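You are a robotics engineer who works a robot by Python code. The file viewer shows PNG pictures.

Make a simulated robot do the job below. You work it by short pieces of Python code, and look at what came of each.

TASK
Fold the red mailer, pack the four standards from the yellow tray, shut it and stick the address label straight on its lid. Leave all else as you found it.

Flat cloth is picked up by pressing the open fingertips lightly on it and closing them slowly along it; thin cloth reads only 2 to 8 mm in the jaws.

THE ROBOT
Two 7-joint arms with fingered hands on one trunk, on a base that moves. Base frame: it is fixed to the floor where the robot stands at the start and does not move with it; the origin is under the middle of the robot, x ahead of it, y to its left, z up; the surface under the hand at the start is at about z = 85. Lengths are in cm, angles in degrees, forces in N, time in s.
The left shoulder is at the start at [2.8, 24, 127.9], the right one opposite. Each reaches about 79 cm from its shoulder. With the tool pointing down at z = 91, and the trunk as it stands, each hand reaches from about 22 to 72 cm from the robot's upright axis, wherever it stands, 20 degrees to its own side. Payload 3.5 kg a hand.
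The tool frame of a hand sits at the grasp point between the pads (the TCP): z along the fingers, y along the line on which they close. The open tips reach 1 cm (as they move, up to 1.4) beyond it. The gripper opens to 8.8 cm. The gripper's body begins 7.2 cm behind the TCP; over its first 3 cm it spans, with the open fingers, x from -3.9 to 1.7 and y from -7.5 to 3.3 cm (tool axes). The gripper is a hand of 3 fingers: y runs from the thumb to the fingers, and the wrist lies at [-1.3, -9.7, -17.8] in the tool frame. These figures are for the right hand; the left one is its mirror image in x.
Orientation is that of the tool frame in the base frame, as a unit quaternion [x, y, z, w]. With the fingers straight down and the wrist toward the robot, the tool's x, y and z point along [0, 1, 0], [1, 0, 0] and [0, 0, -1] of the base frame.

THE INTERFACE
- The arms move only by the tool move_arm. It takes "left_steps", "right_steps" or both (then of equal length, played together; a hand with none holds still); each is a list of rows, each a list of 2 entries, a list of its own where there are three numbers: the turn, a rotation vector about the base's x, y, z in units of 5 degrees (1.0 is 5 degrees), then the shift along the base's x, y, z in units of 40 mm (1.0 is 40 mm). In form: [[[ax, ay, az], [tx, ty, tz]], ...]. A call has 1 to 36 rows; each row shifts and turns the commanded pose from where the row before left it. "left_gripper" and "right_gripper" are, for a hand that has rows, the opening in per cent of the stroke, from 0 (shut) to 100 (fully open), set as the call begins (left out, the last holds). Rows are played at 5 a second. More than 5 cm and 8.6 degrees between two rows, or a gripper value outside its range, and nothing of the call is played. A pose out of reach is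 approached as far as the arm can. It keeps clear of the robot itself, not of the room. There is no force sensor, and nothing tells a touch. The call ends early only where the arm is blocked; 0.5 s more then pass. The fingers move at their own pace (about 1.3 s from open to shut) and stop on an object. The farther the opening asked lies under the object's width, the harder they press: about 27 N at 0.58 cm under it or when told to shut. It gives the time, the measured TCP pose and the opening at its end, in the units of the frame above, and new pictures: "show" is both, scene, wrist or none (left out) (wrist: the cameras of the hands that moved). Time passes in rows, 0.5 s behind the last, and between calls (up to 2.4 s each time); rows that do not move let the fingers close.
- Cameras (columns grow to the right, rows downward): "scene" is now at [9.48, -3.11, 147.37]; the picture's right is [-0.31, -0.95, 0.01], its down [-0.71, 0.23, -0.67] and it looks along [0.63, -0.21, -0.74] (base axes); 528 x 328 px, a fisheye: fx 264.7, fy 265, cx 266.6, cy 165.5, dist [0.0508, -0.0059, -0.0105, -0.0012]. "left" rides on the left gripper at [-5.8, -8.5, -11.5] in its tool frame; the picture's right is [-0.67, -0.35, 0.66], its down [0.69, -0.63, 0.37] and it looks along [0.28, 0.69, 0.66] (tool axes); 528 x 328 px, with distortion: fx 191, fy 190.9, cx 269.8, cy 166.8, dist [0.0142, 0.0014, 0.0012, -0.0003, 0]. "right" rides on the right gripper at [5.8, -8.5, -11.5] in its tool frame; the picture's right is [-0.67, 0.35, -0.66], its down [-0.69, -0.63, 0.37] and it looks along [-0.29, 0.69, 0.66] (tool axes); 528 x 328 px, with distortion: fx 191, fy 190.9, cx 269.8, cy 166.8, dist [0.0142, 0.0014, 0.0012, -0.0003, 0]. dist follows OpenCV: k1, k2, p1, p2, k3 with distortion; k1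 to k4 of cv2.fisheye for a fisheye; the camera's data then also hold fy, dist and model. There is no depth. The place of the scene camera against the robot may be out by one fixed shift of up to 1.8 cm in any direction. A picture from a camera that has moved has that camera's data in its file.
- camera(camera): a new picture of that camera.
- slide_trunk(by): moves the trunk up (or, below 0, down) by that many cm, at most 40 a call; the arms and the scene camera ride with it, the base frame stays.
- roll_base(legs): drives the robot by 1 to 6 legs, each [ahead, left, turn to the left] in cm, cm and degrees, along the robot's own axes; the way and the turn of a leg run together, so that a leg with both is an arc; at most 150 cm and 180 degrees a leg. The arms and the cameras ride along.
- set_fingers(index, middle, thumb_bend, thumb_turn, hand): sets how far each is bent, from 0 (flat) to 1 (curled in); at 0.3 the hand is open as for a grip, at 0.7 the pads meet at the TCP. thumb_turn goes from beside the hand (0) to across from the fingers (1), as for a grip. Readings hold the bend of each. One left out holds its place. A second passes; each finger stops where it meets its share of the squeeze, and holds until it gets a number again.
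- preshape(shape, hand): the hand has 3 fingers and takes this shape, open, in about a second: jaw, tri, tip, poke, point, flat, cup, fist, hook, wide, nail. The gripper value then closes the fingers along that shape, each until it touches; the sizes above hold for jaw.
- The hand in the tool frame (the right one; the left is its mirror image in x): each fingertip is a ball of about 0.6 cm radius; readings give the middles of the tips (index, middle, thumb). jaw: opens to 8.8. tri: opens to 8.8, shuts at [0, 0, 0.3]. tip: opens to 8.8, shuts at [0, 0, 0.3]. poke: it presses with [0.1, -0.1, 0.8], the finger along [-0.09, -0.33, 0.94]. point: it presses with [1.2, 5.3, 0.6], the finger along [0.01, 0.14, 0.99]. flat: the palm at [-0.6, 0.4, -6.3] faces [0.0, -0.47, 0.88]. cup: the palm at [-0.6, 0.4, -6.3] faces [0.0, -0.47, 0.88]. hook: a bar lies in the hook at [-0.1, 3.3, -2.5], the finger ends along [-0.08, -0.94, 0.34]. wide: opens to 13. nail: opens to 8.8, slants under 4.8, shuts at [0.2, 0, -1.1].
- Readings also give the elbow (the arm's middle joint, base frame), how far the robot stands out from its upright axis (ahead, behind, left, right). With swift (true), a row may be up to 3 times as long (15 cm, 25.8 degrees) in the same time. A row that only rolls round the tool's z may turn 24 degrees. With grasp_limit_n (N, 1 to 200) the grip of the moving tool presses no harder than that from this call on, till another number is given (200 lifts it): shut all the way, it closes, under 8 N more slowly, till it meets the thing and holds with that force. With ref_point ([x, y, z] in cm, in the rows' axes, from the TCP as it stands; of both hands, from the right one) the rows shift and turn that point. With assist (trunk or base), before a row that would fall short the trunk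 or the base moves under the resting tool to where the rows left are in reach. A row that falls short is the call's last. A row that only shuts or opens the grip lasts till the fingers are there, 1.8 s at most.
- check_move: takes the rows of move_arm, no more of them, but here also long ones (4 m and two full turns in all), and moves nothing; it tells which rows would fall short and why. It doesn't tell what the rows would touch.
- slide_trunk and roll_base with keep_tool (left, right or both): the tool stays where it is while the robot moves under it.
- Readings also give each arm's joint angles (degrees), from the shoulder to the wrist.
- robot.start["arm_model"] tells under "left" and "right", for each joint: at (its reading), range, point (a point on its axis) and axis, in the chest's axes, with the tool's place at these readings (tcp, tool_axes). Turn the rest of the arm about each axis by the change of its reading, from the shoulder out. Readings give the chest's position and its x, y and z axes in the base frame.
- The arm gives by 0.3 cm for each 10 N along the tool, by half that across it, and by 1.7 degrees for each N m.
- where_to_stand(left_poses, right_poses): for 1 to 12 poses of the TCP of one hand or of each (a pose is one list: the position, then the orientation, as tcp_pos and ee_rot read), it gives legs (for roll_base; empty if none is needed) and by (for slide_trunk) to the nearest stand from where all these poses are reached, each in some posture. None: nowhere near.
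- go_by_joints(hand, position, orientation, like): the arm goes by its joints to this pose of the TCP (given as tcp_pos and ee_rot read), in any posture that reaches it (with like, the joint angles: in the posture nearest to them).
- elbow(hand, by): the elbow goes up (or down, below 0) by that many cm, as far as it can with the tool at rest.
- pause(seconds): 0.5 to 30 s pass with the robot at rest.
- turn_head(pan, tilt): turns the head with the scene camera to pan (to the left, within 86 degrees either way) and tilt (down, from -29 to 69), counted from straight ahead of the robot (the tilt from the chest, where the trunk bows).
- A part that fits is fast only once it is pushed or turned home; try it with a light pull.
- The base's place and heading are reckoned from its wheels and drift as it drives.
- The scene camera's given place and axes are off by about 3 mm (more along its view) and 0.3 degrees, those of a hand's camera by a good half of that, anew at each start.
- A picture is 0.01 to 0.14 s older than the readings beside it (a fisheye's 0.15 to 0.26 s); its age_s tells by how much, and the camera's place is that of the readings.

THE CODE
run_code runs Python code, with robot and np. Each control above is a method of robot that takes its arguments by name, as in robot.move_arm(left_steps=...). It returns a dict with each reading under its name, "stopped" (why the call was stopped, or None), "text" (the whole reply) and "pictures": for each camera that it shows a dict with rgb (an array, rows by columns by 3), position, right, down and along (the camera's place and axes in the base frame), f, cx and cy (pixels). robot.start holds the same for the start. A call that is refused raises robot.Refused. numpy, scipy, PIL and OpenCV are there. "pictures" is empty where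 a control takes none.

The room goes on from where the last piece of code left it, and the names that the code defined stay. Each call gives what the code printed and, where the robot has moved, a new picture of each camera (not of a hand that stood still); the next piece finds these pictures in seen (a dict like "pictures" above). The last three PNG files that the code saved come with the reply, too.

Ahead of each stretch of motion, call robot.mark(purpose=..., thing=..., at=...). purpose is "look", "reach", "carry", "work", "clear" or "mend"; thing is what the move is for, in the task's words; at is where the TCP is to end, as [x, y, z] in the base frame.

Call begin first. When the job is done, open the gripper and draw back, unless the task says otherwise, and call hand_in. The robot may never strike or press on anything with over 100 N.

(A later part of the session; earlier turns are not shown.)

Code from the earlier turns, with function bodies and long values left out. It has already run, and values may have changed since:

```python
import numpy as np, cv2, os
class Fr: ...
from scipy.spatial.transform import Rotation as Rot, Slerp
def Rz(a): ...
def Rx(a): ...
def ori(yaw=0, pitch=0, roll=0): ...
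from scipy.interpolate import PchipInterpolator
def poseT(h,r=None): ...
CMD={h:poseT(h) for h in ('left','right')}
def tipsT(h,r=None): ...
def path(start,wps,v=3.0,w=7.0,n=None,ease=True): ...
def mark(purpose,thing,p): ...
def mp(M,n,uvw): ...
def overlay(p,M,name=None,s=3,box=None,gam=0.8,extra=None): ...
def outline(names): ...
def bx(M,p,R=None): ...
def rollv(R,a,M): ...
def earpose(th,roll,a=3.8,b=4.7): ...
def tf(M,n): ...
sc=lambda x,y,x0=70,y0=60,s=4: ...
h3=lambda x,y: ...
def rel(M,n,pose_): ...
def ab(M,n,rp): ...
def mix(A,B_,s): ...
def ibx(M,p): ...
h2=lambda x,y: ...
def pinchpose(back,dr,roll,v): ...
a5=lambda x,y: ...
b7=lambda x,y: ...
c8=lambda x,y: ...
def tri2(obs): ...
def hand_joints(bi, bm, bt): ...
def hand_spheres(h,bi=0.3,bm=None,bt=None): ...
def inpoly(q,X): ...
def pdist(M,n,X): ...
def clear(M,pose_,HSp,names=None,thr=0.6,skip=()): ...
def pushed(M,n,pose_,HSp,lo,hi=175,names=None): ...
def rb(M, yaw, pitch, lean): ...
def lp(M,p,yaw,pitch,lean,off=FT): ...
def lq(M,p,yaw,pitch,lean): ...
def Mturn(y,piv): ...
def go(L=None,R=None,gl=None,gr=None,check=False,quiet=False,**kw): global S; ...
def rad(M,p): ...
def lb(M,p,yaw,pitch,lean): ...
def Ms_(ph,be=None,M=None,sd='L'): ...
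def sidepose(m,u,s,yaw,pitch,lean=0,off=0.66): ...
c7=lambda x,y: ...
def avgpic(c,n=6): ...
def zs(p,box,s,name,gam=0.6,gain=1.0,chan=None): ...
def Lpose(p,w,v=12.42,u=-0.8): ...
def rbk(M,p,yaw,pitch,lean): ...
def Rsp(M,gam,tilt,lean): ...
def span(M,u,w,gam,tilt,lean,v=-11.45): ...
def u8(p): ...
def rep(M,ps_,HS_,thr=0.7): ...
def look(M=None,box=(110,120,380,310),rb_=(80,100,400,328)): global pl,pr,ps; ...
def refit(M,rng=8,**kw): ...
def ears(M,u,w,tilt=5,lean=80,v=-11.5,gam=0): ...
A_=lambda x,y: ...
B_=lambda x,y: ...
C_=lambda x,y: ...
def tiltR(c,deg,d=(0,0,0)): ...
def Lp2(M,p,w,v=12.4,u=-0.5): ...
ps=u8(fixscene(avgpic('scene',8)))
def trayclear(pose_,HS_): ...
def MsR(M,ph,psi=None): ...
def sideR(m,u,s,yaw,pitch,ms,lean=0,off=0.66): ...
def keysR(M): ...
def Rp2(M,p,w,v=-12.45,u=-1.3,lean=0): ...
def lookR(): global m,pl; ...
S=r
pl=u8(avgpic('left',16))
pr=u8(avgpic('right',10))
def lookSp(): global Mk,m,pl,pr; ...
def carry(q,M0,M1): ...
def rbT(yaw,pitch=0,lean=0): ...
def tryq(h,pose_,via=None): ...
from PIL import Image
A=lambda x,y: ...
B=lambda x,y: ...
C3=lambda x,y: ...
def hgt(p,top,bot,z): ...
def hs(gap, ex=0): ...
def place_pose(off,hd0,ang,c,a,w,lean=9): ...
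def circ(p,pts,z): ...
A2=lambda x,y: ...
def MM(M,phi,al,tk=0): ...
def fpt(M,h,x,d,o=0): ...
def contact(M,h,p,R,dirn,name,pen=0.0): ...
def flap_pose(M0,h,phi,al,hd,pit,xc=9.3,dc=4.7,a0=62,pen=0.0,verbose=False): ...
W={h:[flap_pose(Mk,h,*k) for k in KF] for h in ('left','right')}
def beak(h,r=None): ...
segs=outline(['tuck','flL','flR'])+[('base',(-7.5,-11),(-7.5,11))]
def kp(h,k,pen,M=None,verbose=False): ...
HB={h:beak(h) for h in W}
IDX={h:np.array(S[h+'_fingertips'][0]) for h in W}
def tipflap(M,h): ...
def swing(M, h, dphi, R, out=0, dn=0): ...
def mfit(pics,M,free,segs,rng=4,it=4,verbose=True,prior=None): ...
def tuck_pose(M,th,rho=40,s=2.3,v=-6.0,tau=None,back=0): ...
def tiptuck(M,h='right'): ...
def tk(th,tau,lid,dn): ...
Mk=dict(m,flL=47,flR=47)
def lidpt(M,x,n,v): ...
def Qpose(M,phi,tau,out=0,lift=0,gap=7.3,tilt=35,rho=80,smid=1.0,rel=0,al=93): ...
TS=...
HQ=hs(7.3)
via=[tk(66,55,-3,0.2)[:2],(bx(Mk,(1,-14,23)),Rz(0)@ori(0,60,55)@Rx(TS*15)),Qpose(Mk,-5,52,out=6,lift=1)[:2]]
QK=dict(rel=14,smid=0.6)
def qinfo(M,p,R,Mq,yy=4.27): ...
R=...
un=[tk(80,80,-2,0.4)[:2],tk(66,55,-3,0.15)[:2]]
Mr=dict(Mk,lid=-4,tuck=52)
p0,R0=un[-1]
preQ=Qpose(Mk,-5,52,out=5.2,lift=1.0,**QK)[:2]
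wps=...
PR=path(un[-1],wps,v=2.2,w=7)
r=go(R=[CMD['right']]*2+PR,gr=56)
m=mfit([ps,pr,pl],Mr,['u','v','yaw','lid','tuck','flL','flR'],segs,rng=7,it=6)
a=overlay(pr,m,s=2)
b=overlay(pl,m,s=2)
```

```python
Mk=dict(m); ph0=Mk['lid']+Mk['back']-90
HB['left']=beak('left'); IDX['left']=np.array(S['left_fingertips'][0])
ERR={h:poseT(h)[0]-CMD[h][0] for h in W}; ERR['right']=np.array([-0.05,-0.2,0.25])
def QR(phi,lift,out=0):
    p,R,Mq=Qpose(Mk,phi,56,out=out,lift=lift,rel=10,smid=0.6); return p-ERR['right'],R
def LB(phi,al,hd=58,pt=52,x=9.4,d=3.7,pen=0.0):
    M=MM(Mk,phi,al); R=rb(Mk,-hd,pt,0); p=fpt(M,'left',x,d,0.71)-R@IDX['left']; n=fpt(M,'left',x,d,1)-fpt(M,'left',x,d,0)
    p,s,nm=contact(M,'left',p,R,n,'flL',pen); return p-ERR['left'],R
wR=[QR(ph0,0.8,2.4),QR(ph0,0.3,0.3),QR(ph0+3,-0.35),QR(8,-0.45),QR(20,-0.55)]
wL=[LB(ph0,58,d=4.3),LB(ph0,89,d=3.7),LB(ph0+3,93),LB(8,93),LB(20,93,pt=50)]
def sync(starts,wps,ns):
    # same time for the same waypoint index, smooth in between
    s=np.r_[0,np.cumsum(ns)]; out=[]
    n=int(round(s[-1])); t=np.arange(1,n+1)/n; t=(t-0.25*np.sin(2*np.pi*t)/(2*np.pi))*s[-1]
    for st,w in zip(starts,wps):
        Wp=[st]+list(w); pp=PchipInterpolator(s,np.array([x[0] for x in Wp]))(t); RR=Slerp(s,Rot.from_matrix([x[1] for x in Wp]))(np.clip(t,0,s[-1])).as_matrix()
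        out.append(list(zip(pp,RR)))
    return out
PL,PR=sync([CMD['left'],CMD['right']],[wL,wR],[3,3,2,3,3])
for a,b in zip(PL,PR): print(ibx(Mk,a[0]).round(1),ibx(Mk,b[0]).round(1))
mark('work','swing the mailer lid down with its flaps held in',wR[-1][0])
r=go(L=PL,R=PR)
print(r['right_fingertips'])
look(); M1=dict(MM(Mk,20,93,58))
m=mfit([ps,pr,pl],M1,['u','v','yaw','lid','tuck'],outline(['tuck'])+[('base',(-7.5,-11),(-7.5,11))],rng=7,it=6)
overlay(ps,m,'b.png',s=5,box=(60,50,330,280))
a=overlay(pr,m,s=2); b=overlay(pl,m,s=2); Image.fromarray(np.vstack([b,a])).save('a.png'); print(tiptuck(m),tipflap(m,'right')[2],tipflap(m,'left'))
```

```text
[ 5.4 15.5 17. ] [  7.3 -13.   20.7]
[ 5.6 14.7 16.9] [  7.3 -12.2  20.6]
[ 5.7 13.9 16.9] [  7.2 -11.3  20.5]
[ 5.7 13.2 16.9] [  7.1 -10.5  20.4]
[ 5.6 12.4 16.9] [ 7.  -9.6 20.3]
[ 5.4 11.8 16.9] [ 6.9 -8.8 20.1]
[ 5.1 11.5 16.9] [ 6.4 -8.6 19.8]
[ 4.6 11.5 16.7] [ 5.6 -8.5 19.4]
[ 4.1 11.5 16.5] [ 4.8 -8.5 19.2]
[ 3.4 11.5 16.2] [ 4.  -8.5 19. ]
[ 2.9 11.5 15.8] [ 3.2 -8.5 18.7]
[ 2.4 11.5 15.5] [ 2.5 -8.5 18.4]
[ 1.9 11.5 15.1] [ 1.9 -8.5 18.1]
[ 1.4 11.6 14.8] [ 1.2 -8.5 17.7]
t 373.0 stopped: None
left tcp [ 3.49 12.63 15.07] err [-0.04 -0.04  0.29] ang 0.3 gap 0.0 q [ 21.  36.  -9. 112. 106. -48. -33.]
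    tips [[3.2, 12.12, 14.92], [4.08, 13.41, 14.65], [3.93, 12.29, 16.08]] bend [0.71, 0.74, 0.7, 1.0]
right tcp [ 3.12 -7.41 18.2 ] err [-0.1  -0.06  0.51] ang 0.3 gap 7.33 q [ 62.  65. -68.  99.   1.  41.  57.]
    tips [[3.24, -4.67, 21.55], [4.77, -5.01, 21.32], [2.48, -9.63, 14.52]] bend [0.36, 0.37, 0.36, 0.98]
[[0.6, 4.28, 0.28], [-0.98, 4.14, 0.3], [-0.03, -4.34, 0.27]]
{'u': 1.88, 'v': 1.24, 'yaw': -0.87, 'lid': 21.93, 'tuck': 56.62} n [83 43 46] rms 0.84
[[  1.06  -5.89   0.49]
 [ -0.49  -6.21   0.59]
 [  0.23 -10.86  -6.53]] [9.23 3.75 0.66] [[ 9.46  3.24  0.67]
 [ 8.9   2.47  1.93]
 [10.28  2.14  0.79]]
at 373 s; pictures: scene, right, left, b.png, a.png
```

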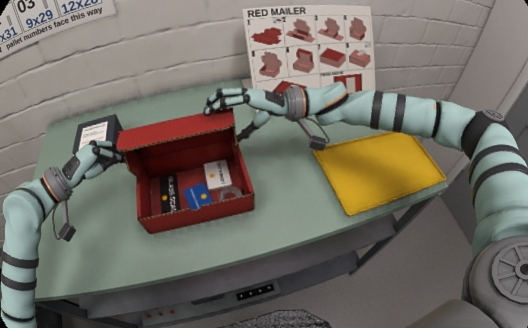

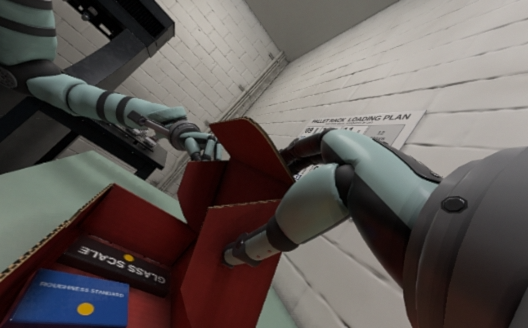

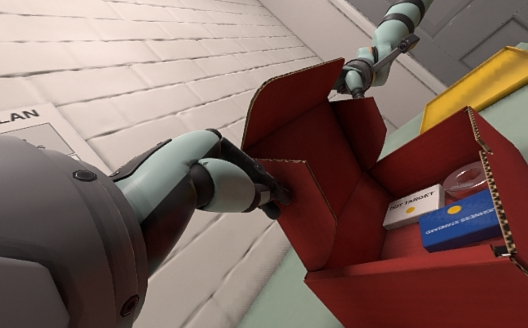

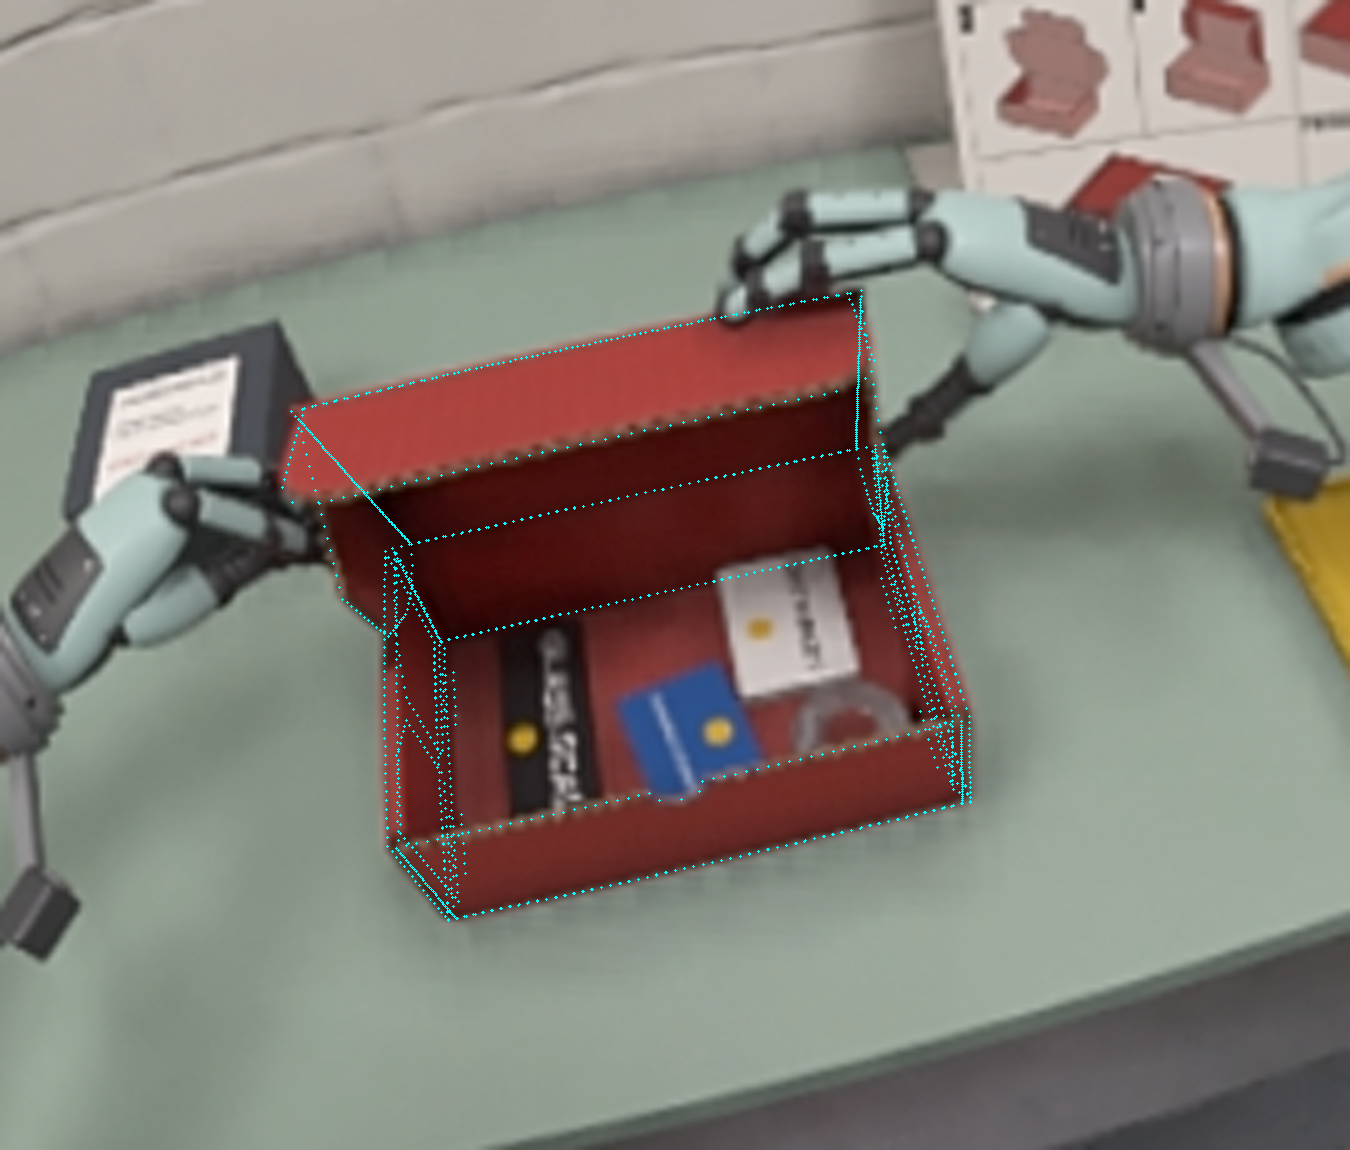

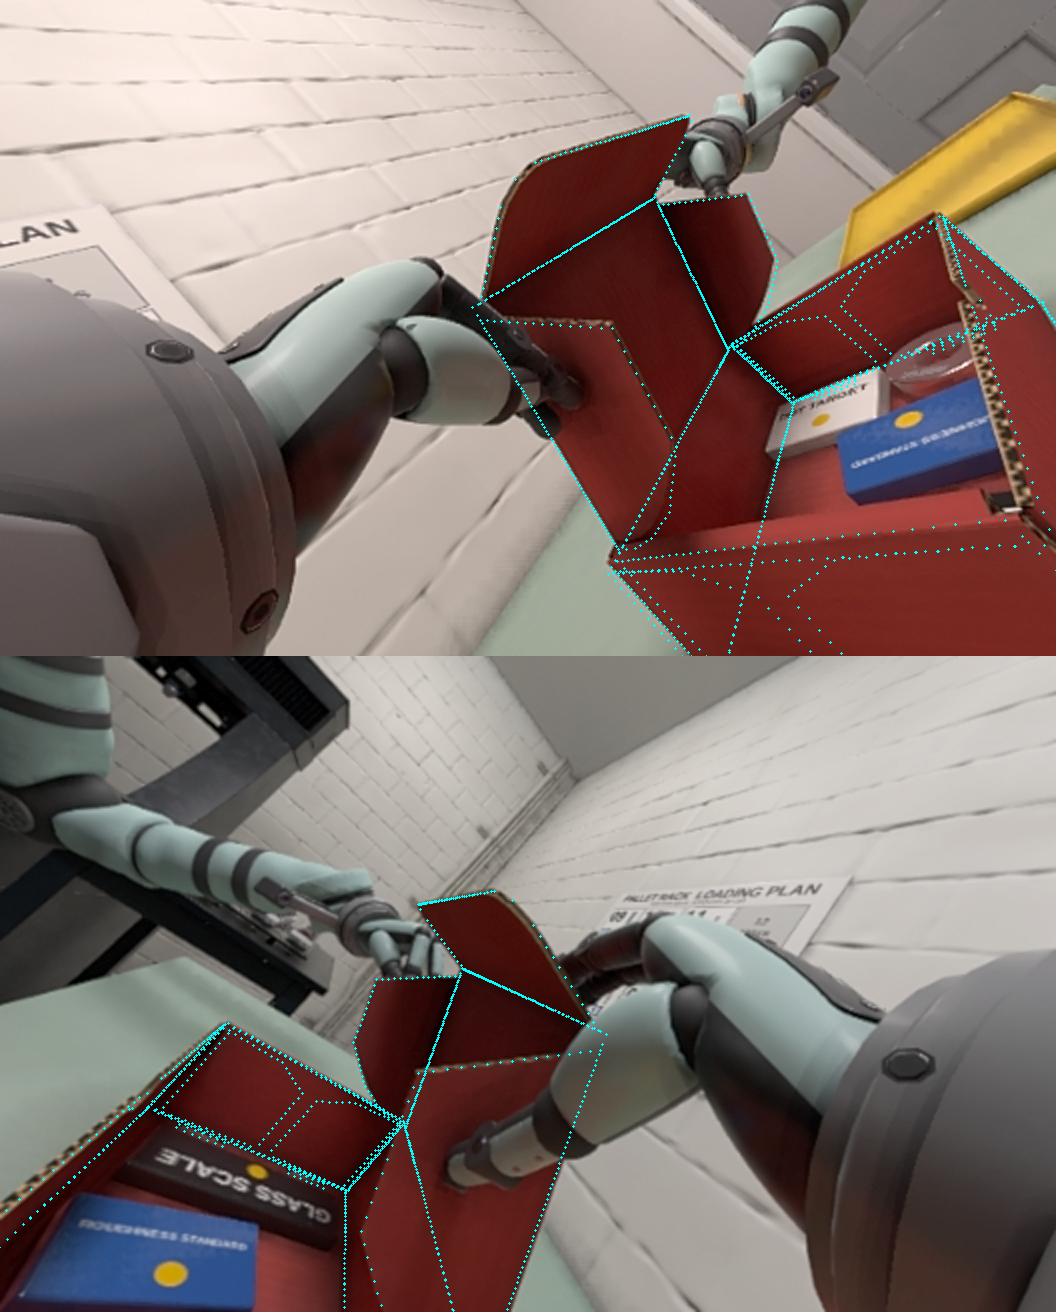

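```python
Mk.update(u=1.92,v=1.2,yaw=-0.6)
wR=[QR(31,-0.6),QR(42,-0.6),QR(53,-0.6)]
wL=[LB(31,93,pt=49),LB(42,93,pt=47),LB(53,93,pt=45)]
for ph,a,b in zip((31,42,53),wL,wR):
    M=MM(Mk,ph,93,57); print(clear(M,a,HB['left'],thr=1.5,skip=('flL',)),clear(M,b,HQ,thr=1.5,skip=('flR','lid','tuck')))
PL,PR=sync([CMD['left'],CMD['right']],[wL,wR],[3,3,3])
r=go(L=PL,R=PR)
print(r['right_fingertips'])
look(); M1=dict(MM(Mk,54,93,58))
m=mfit([ps,pr,pl],M1,['u','v','yaw','lid','tuck'],outline(['tuck'])+[('base',(-7.5,-11),(-7.5,11)),('lid',(15,10.4),(28,10.4)),('lid',(15,-10.4),(28,-10.4))],rng=5,it=6)
overlay(ps,m,'b.png',s=5,box=(60,70,330,280))
a=overlay(pr,m,s=2); b=overlay(pl,m,s=2); Image.fromarray(np.vstack([b,a])).save('a.png'); print(tiptuck(m),tipflap(m,'right')[2],tipflap(m,'left'))
```

```text
[] []
[] []
['lid/middleP 1.40'] ['sideR/thumbD 1.41', 'spR/thumbD 1.07', 'inR/thumbD 1.16']
t 377.5 stopped: None
left tcp [ 0.39 12.82 10.15] err [-0.08 -0.05  0.27] ang 0.4 gap 0.0 q [ 14.  36. -10. 114. 104. -49. -35.]
    tips [[0.09, 12.32, 9.98], [0.97, 13.62, 9.76], [0.88, 12.4, 11.11]] bend [0.71, 0.74, 0.7, 1.0]
right tcp [-1.88 -7.45 12.77] err [-0.19 -0.22  0.34] ang 0.4 gap 7.27 q [ 41.  62. -55. 106.  -9.  42.  21.]
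    tips [[-3.38, -4.65, 15.62], [-2.18, -5.04, 16.28], [-0.46, -9.72, 9.32]] bend [0.37, 0.37, 0.37, 0.98]
[[0.43, 4.22, 0.41], [-0.98, 4.14, 0.3], [0.01, -4.36, 0.24]]
{'u': 1.9, 'v': 1.19, 'yaw': -1.22, 'lid': 54.12, 'tuck': 59.27} n [74 68 81] rms 1.08
[[  1.15  -5.96   0.1 ]
 [ -0.21  -6.32   0.24]
 [  0.77 -10.96  -6.88]] [9.03 4.14 0.78] [[9.36 3.56 0.87]
 [8.54 3.16 2.17]
 [9.41 2.18 0.9 ]]
at 378 s; pictures: scene, right, left, b.png, a.png
```

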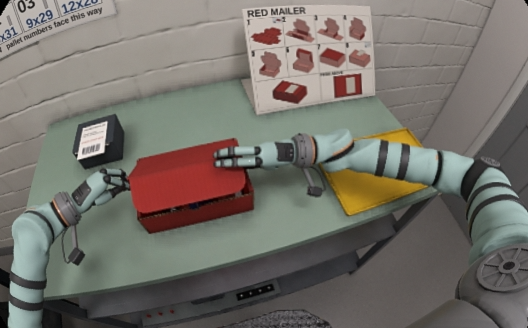

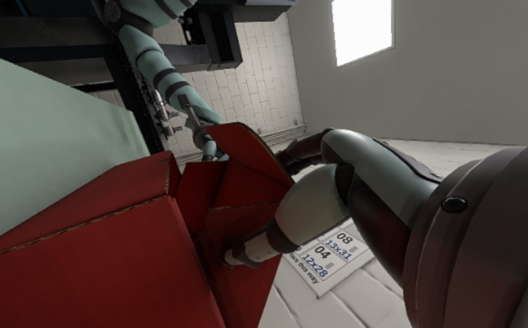

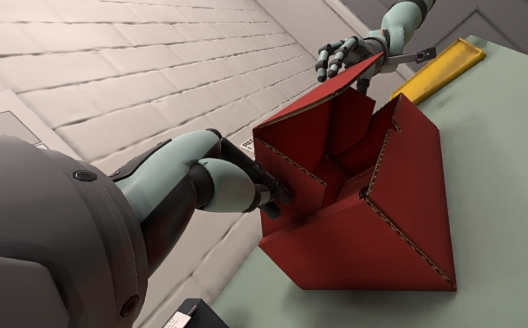

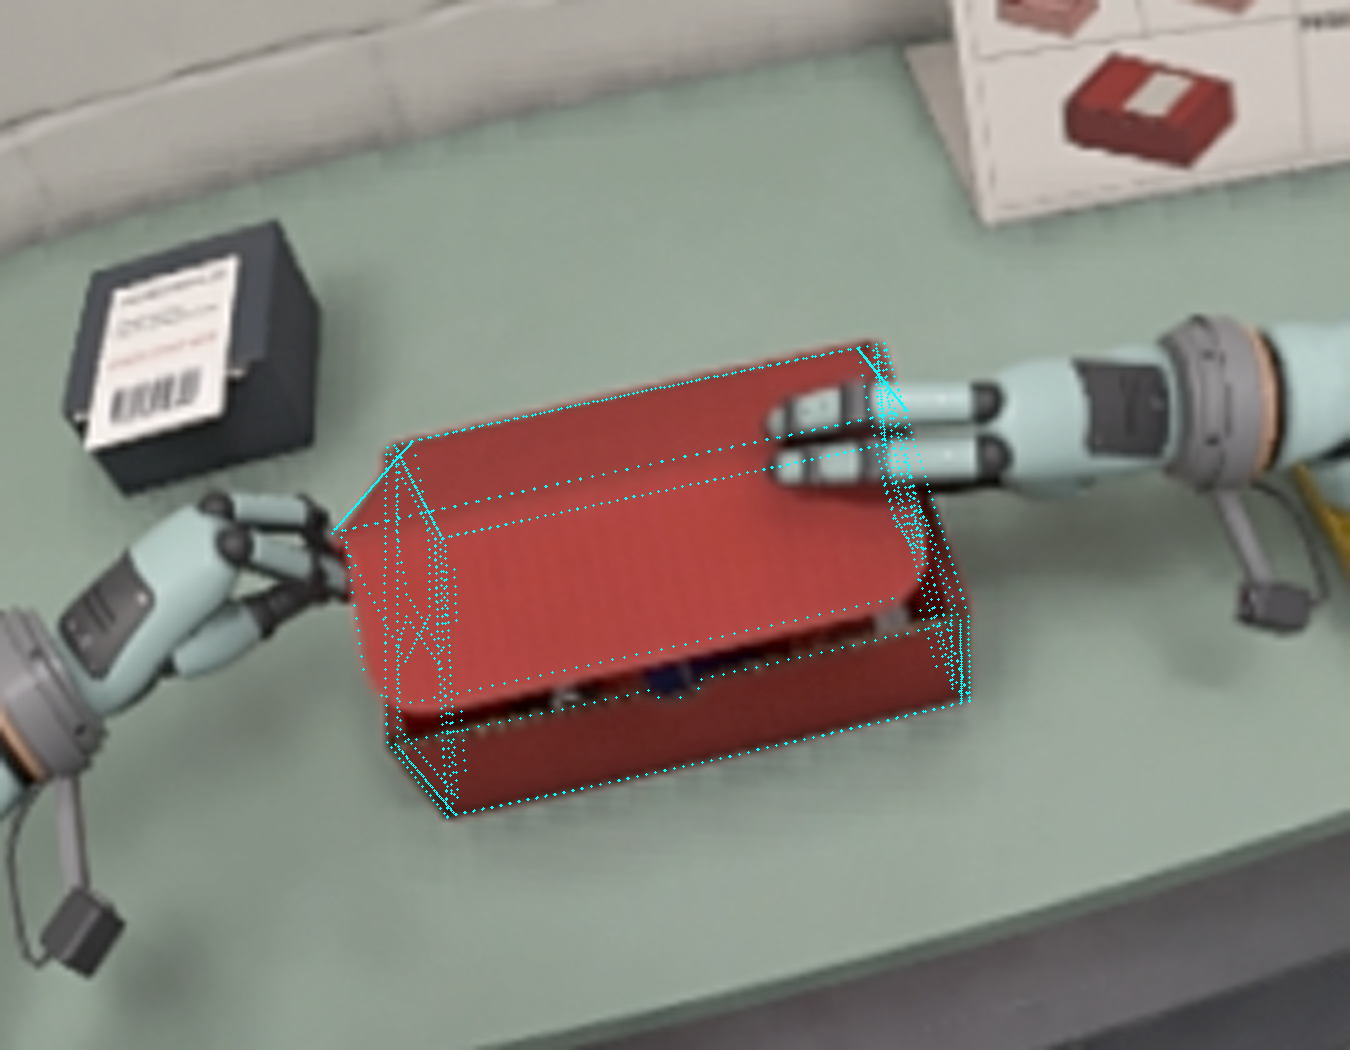

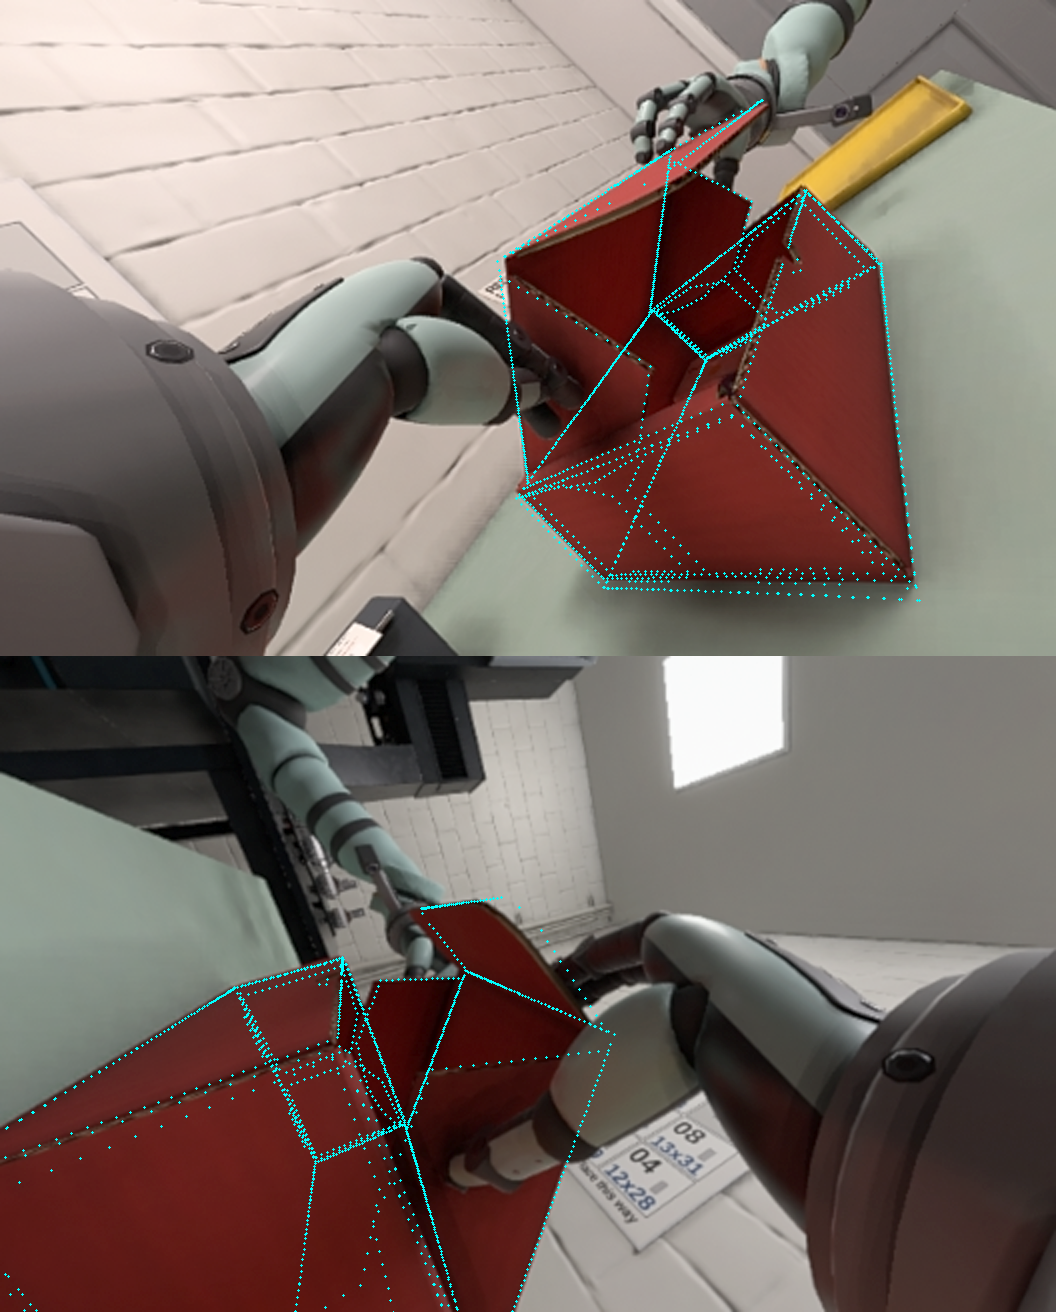

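```python
m=mfit([ps,pr,pl],dict(m,lid=56,tuck=62,yaw=-0.6),['u','v','yaw','lid','tuck'],outline(['tuck'])+[('base',(-7.5,-11),(-7.5,11)),('lid',(14.6,10.4),(14.6,-10.4))],rng=4,it=6)
overlay(ps,m,'b.png',s=5,box=(60,70,330,280)); print(tiptuck(m))
a=overlay(pr,m,s=2); b=overlay(pl,m,s=2); Image.fromarray(np.vstack([b,a])).save('a.png')
Mk=dict(m,flL=87,flR=87); ph0=Mk['lid']+Mk['back']-90; print(ph0)
HB['left']=beak('left'); IDX['left']=np.array(S['left_fingertips'][0]); print(S['left_fingertips'])
def LT(phi,x=7.5,v=1.5,pen=0,hd=75,pt=25,lean=0,M0=None,verbose=False):
    M0=M0 or Mk; M=dict(M0,lid=phi+90-M0['back']); R=rb(M0,-hd,pt,lean); n=lidpt(M,x,-1,v)-lidpt(M,x,0,v)
    p=lidpt(M,x,-0.71,v)-R@IDX['left']; p,s,nm=contact(M,'left',p,R,n,'lid',pen)
    if verbose: print(phi,ibx(M0,p).round(1),nm,round(s,2),clear(M,(p,R),HB['left'],thr=1.5))
    return p-ERR['left'],R
for hd,pt in ((75,25),(85,20),(75,10)):
    q=LT(ph0,hd=hd,pt=pt,verbose=True); print(tryq('left',q,via=[(bx(Mk,(0,14,16)),rb(Mk,-65,35,0))]))
```

```text
{'u': 1.9, 'v': 1.45, 'yaw': -1.24, 'lid': 55.32, 'tuck': 61.75} n [76 75 81] rms 0.70
[[  0.87  -6.22   0.31]
 [ -0.5   -6.57   0.36]
 [  0.93 -11.22  -6.68]]
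54.45654926762123
[[-0.51, 0.07, 0.31], [0.91, -0.55, 0.0], [0.2, 1.11, -0.25]]
54.45654926762123 [ 2.4  1.8 12.5] indexD -0.0 ['lid/indexD -0.00']
(array([ 48.,  36., -31.,  97., 104., -67., -16.]), 0.0, array([-19.,  37.,  16.]), array([ 2., 19., 24.]))
54.45654926762123 [ 2.4  1.7 12.5] indexD -0.0 ['lid/indexD -0.00']
(array([ 54.,  35., -33.,  90., 115., -77., -22.]), 0.0, array([-17.,  36.,  18.]), array([ 5., 18., 26.]))
54.45654926762123 [ 2.4  1.8 12.5] indexD -0.0 ['lid/indexD -0.00']
(array([ 58.,  37., -39.,  96., 103., -77.,  -1.]), 0.0, array([-16.,  36.,  20.]), array([ 3., 16., 28.]))
at 378 s; pictures: b.png, a.png
```

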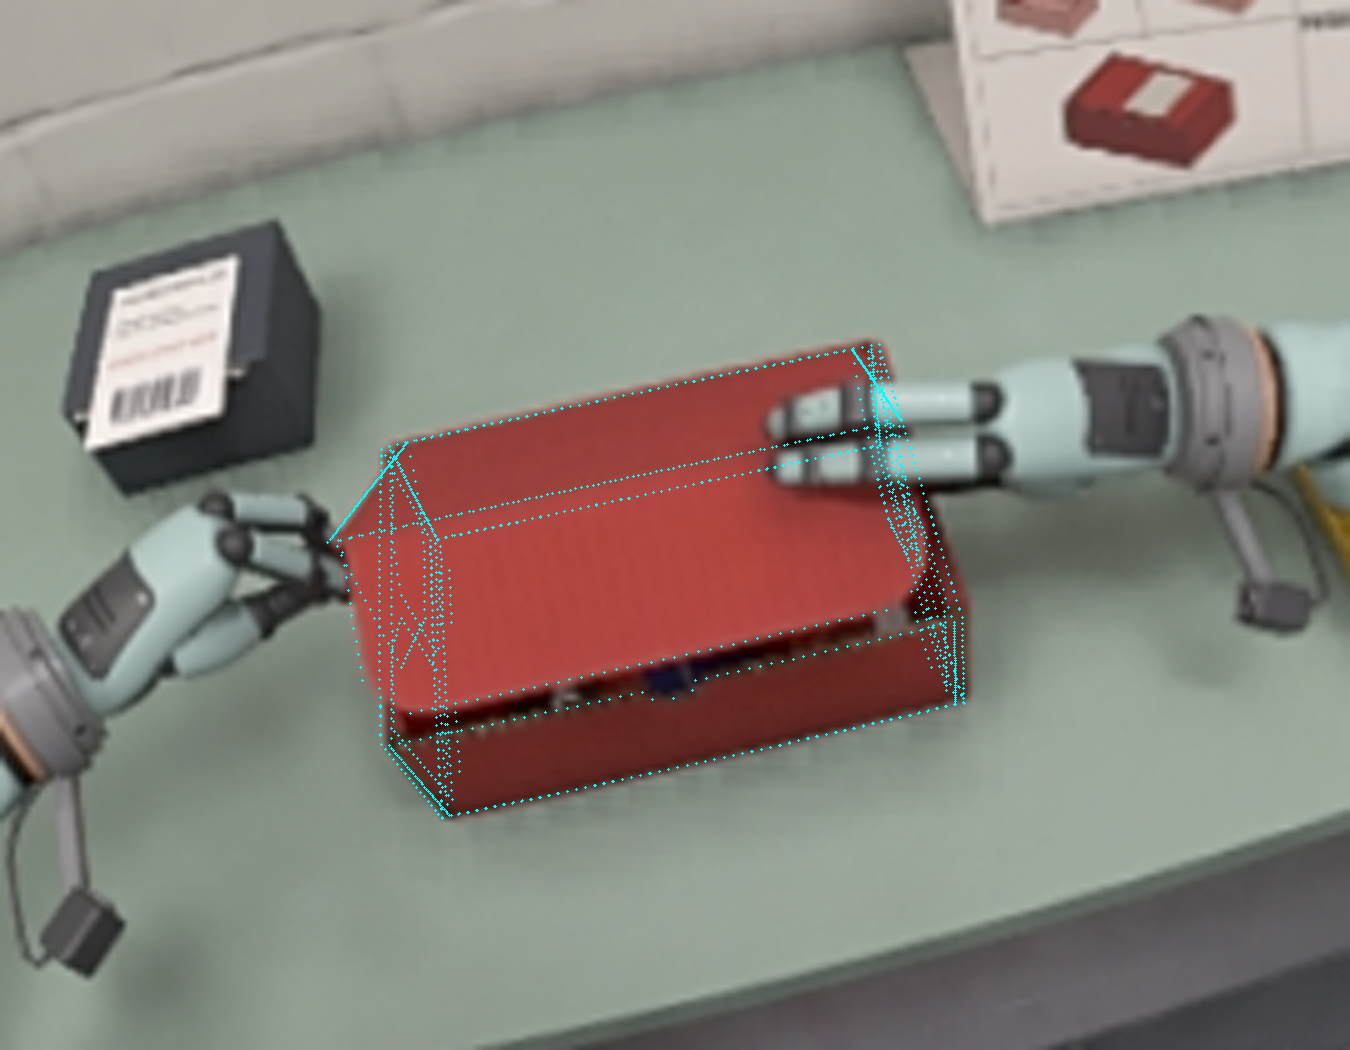

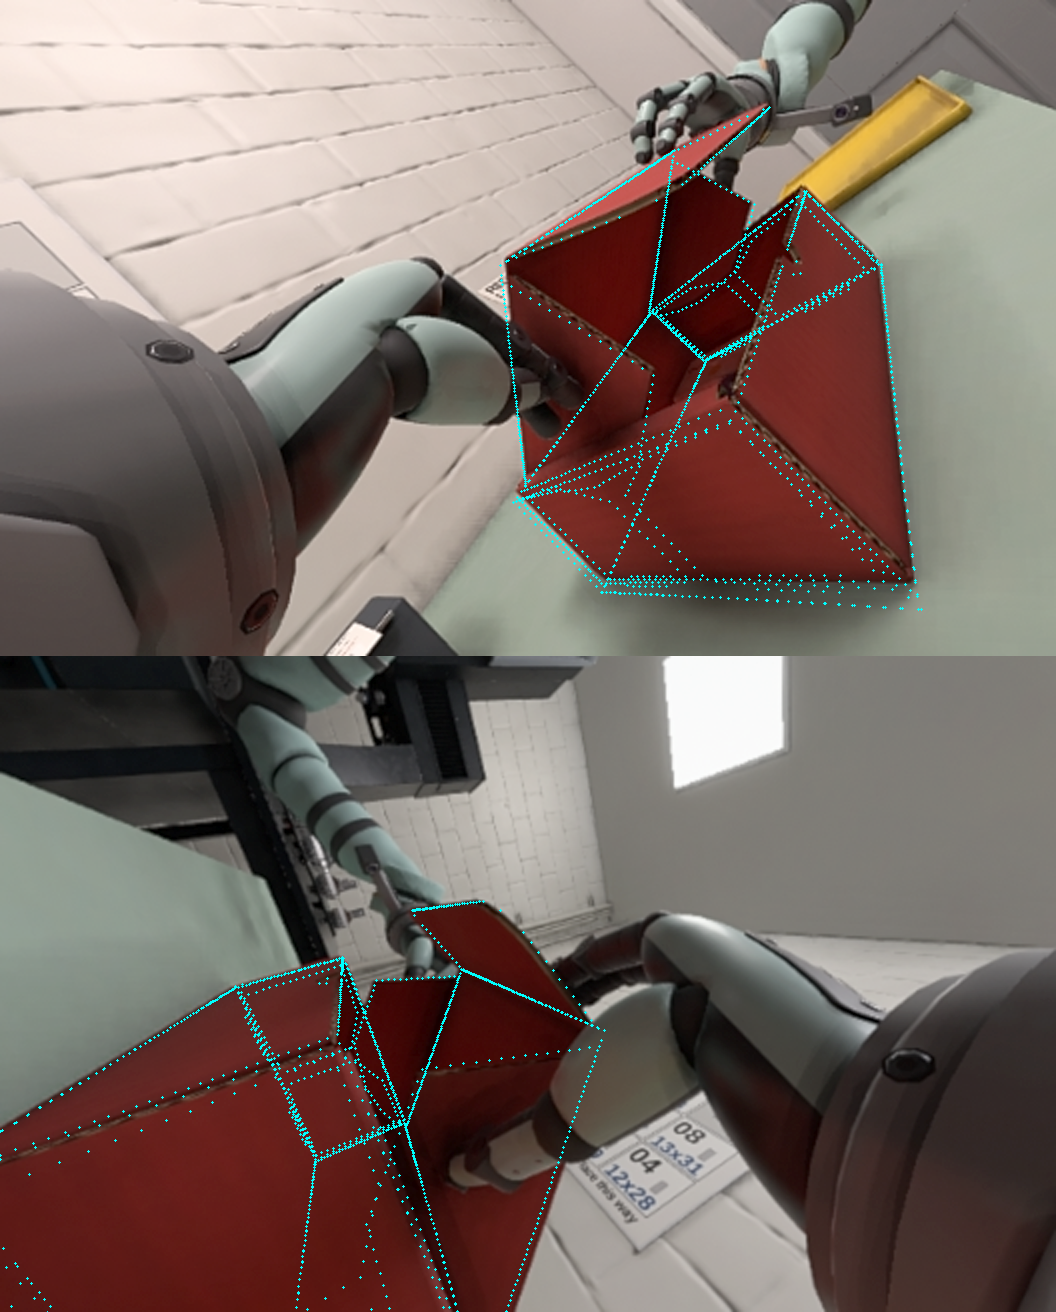

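```python
Mk.update(v=1.22,yaw=-0.9)
q=LT(ph0,pen=0.5); q1=LT(ph0,pen=-1.6,v=2.5)
PL=path(CMD['left'],[(bx(Mk,(-1.3,13.6,11.5)),rb(Mk,-60,43,0)),(bx(Mk,(1.0,12.5,15.6)),rb(Mk,-66,35,0)),q1,q],v=2.2,w=7)
print(len(PL),[clear(Mk,x,HB['left'],thr=0.7) for x in PL])
mark('work','hold the mailer lid down',q[0])
r=go(L=PL)
print(r['left_fingertips'])
look(); overlay(ps,Mk,'b.png',s=5,box=(60,70,330,280))
a=overlay(pr,Mk,s=2); b=overlay(pl,Mk,s=2); Image.fromarray(np.vstack([b,a])).save('a.png')
```

```text
11 [[], [], [], [], [], [], [], [], [], ['lid/indexD 0.61'], ['lid/indexD -0.60']]
t 380.4 stopped: None
left tcp [ 4.27  3.01 12.12] err [ 0.19 -0.06  0.38] ang 0.4 gap 0.0 q [ 48.  38. -32.  99. 104. -65. -15.]
    tips [[3.82, 2.7, 11.87], [5.03, 3.71, 11.88], [4.68, 2.18, 12.81]] bend [0.71, 0.74, 0.7, 1.0]
right tcp [-1.89 -7.31 12.62] err [-0.2  -0.08  0.19] ang 0.5 gap 7.22 q [ 41.  61. -55. 106.  -9.  42.  21.]
    tips [[-3.45, -4.61, 15.3], [-2.19, -4.9, 16.13], [-0.57, -9.58, 9.13]] bend [0.38, 0.37, 0.37, 0.98]
[[-0.51, 0.07, 0.31], [0.91, -0.55, 0.0], [0.2, 1.11, -0.25]]
at 381 s; pictures: scene, left, b.png, a.png
```

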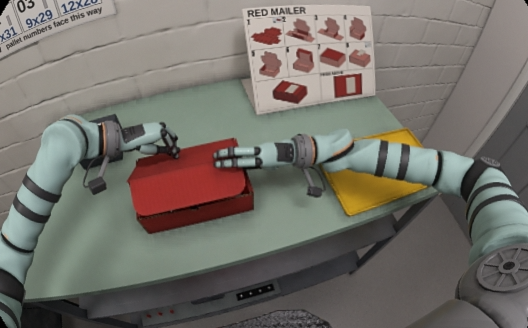

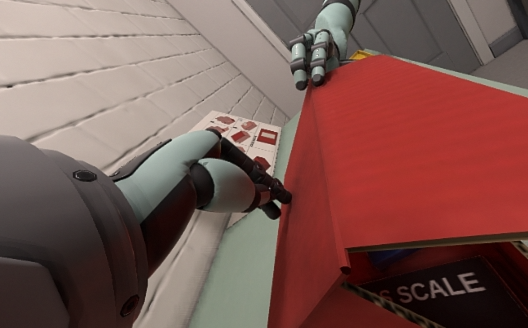

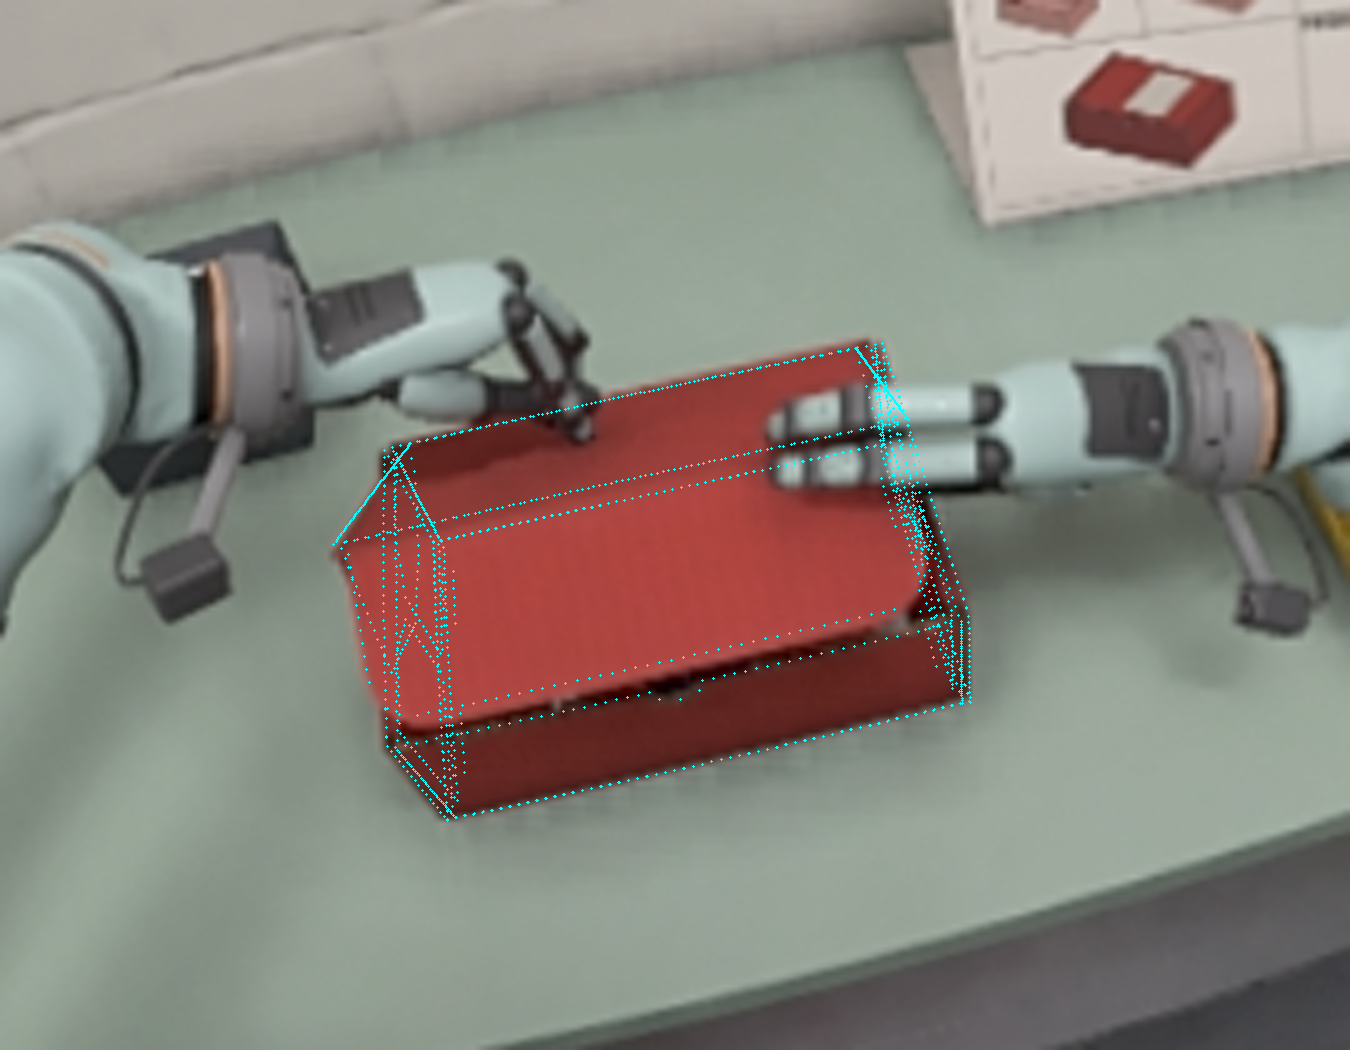

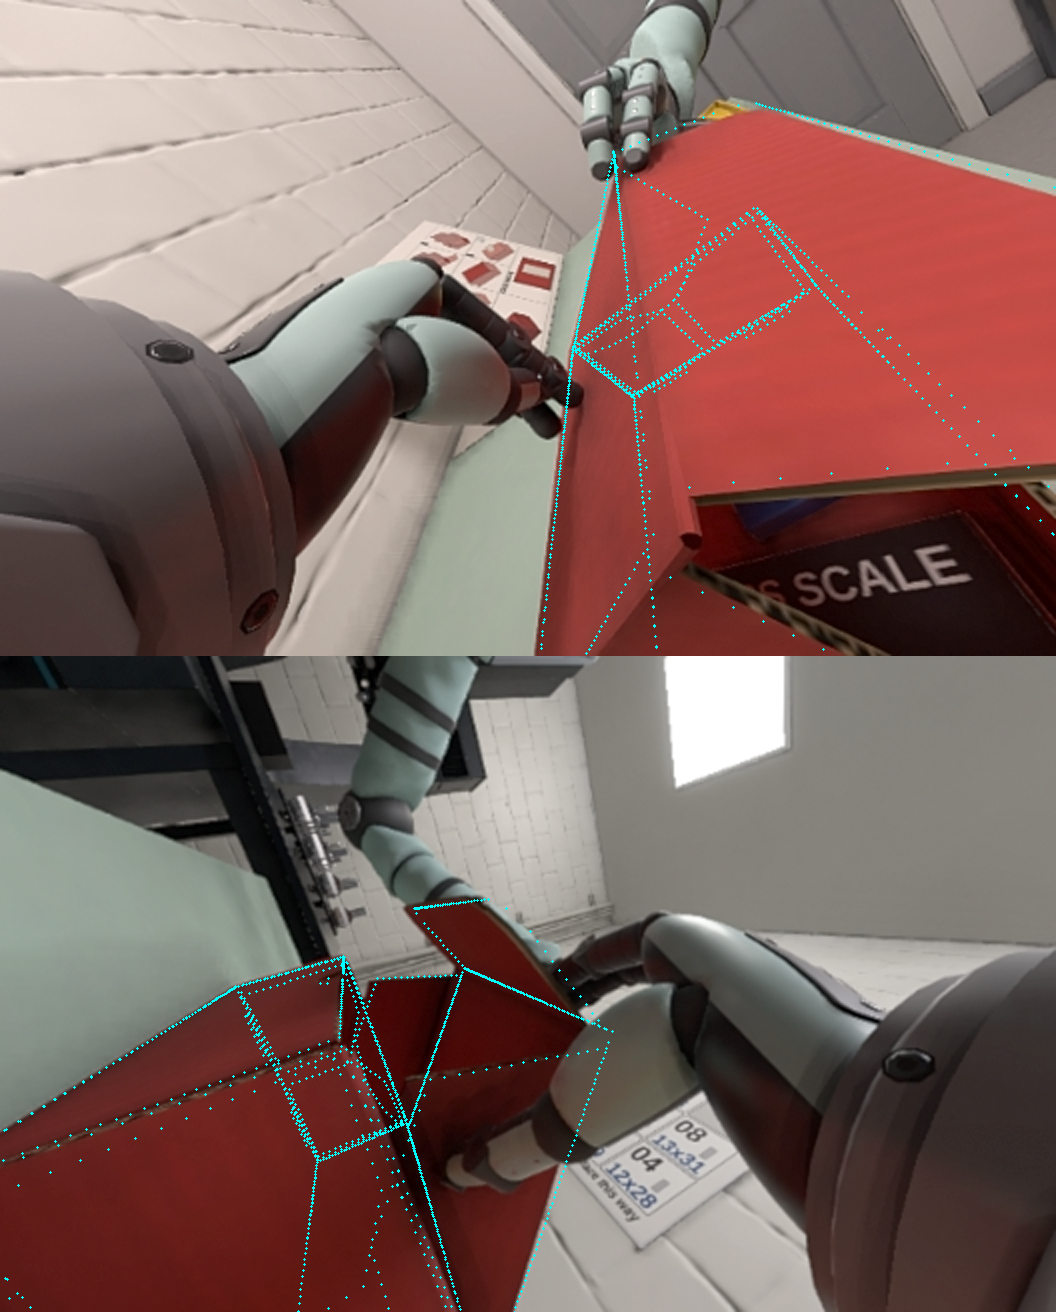

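```python
m=mfit([ps,pr],dict(Mk,lid=57.5,tuck=60),['u','yaw','lid','tuck'],outline(['tuck'])+[('base',(-7.5,-11),(-7.5,11)),('lid',(14.6,10.4),(14.6,-10.4))],rng=4,it=6)
Mk=dict(m); ph0=Mk['lid']+Mk['back']-90
Rf,t=tf(Mk,'lid'); print('left tips on lid',((tipsT('left')-t)@Rf-[14.6,0,0]).round(2))
TH=np.array([0,-4.34,0.26])
def RT(phi,tau,pen=0.25,s=4.3,v=-1.0,hd=35,pt=50,verbose=False):
    M=dict(Mk,lid=phi+90-Mk['back'],tuck=tau); R=rb(Mk,hd,pt,0)
    p=mp(M,'tuck',(29.15+s,v,-(0.73-pen)))-R@TH
    if verbose: print(phi,tau,'thumb',ibx(Mk,p+R@TH).round(1),'tuck tip',ibx(Mk,mp(M,'tuck',(35.55,0))).round(2),clear(M,(p,R),HQ,thr=1.5))
    return p-np.array([-0.1,-0.1,0.25]),R
c0,R0=CMD['right']
wR=[(c0+[-0.8,-2.2,1.3],R0),(bx(Mk,(-8.5,-10.5,17.5)),rb(Mk,68,55,12)),(RT(ph0,59,pen=-3,v=-4,pt=45)[0],rb(Mk,42,46,2)),RT(ph0,59,pen=-0.7,pt=42)]
PR=path(CMD['right'],wR,v=2.2,w=7); print(len(PR))
for q in PR: print(ibx(Mk,q[0]).round(1),clear(Mk,q,HQ,thr=1.0))
KT3=[(ph0,72,0.2,42),(ph0+0.5,88,0.3,47),(ph0+2.5,100,0.35,52),(ph0+5,105,0.35,55)]
w2=[RT(a,b,pen=c,pt=d,verbose=True) for a,b,c,d in KT3]
print(tryq('right',w2[-1],via=wR+w2[:-1]))
go(R=PR+path(wR[-1],w2,n=8),check=True)
# hand to hand gap
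XL=poseT('left')[0]+HB['left'][1]@poseT('left')[1].T
for q in PR[-3:]+w2:
    XR=q[0]+HQ[1]@q[1].T; D=np.linalg.norm(XL[:,None]-XR[None],axis=2)-HB['left'][2][:,None]-HQ[2][None]; print(round(D.min(),1),end=' ')
```

```text
{'u': 1.93, 'yaw': -1.04, 'lid': 58.3, 'tuck': 60.66} n [71 75] rms 0.80
left tips on lid [[ 7.32  1.51 -0.79]
 [ 6.32  2.55 -1.44]
 [ 7.09  1.01 -2.05]]
13
[-3.7 -9.8 13. ] ['lid/indexD 0.50', 'tuck/indexD 0.36', 'flR/thumbD 0.78']
[ -4.1 -10.7  13.6] []
[ -5.  -10.7  14.5] []
[ -6.6 -10.7  15.7] []
[ -8.2 -10.6  17. ] []
[ -8.5 -10.3  17.8] []
[-8.4 -8.7 18.5] []
[-8.2 -6.3 19.1] []
[-8.  -4.  19.4] []
[-7.7 -2.3 19.5] []
[-7.4 -1.1 19.1] []
[-7.  -0.  18.2] []
[-6.5  0.9 17.3] ['tuck/thumbD 0.71']
57.4410584971412 72 thumb [-8.3 -1.  12.8] tuck tip [-9.6  -0.   11.03] ['tuck/thumbD -0.07']
57.9410584971412 88 thumb [-7.5 -1.  11.7] tuck tip [-8.31  0.    9.69] ['tuck/thumbD -0.19']
59.9410584971412 100 thumb [-6.8 -1.  10.6] tuck tip [-7.18  0.    8.55] ['tuck/thumbD -0.27']
62.4410584971412 105 thumb [-6.6 -1.   9.9] tuck tip [-6.68  0.    7.75] ['tuck/thumbD -0.28']
(array([ 19.,  25., -44., 128., -14., -43.,  58.]), 0.0, array([-32., -34.,   5.]), array([-19., -11.,  16.]))
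right 21 rows; max step 2.4 cm 7.6 deg
every row is in reach
right fingertips at the last pose, as now bent (base frame): [[53.2, -28.5, 101.8], [53.6, -29.9, 101.8], [48.6, -30.4, 94.9]]
4.9 3.7 2.7 2.2 1.9 1.8 2.0
at 383 s; pictures: scene
```

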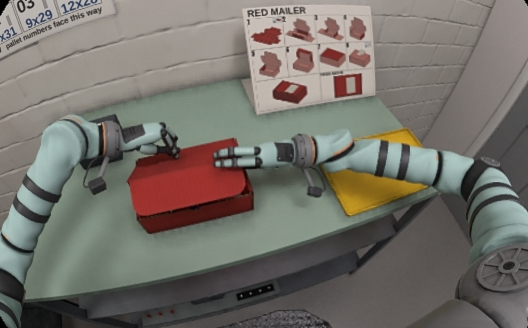

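```python
wR[-1]=RT(ph0,59,pen=-0.7,pt=42,v=-1.5)
w2=[RT(a,b,pen=c,pt=d,v=-1.5) for a,b,c,d in [(ph0,72,0.2,42),(ph0+0.5,88,0.3,47),(ph0+1.5,102,0.35,52)]]
PR=path(CMD['right'],wR,v=2.2,w=7)+path(wR[-1],w2,n=7)
mark('work','push the tuck flap in behind the front wall',w2[-1][0])
r=go(R=PR)
print(r['right_fingertips'],r['left_fingertips'])
look(); M1=dict(Mk,lid=Mk['lid']+1.5,tuck=101)
overlay(ps,M1,'b.png',s=5,box=(60,70,330,280))
a=overlay(pr,M1,s=2); b=overlay(pl,M1,s=2); Image.fromarray(np.vstack([b,a])).save('a.png')
```

```text
t 386.9 stopped: None
left tcp [ 4.05  3.02 12.14] err [-0.03 -0.06  0.4 ] ang 0.4 gap 0.0 q [ 48.  37. -32.  99. 104. -65. -15.]
    tips [[3.66, 2.68, 11.9], [4.81, 3.72, 11.9], [4.46, 2.19, 12.83]] bend [0.71, 0.74, 0.7, 1.0]
right tcp [-2.72  1.21 14.31] err [-0.15 -0.1   0.14] ang 0.3 gap 7.47 q [ 19.  23. -41. 132.  -2. -50.  50.]
    tips [[-0.63, 3.29, 17.34], [0.15, 1.97, 17.37], [-4.87, -0.12, 10.61]] bend [0.37, 0.37, 0.36, 0.98]
[[0.55, 4.17, 0.39], [-0.98, 4.14, 0.3], [0.1, -4.47, 0.31]] [[-0.46, 0.11, 0.32], [0.91, -0.55, 0.0], [0.2, 1.11, -0.25]]
at 387 s; pictures: scene, right, b.png, a.png
```

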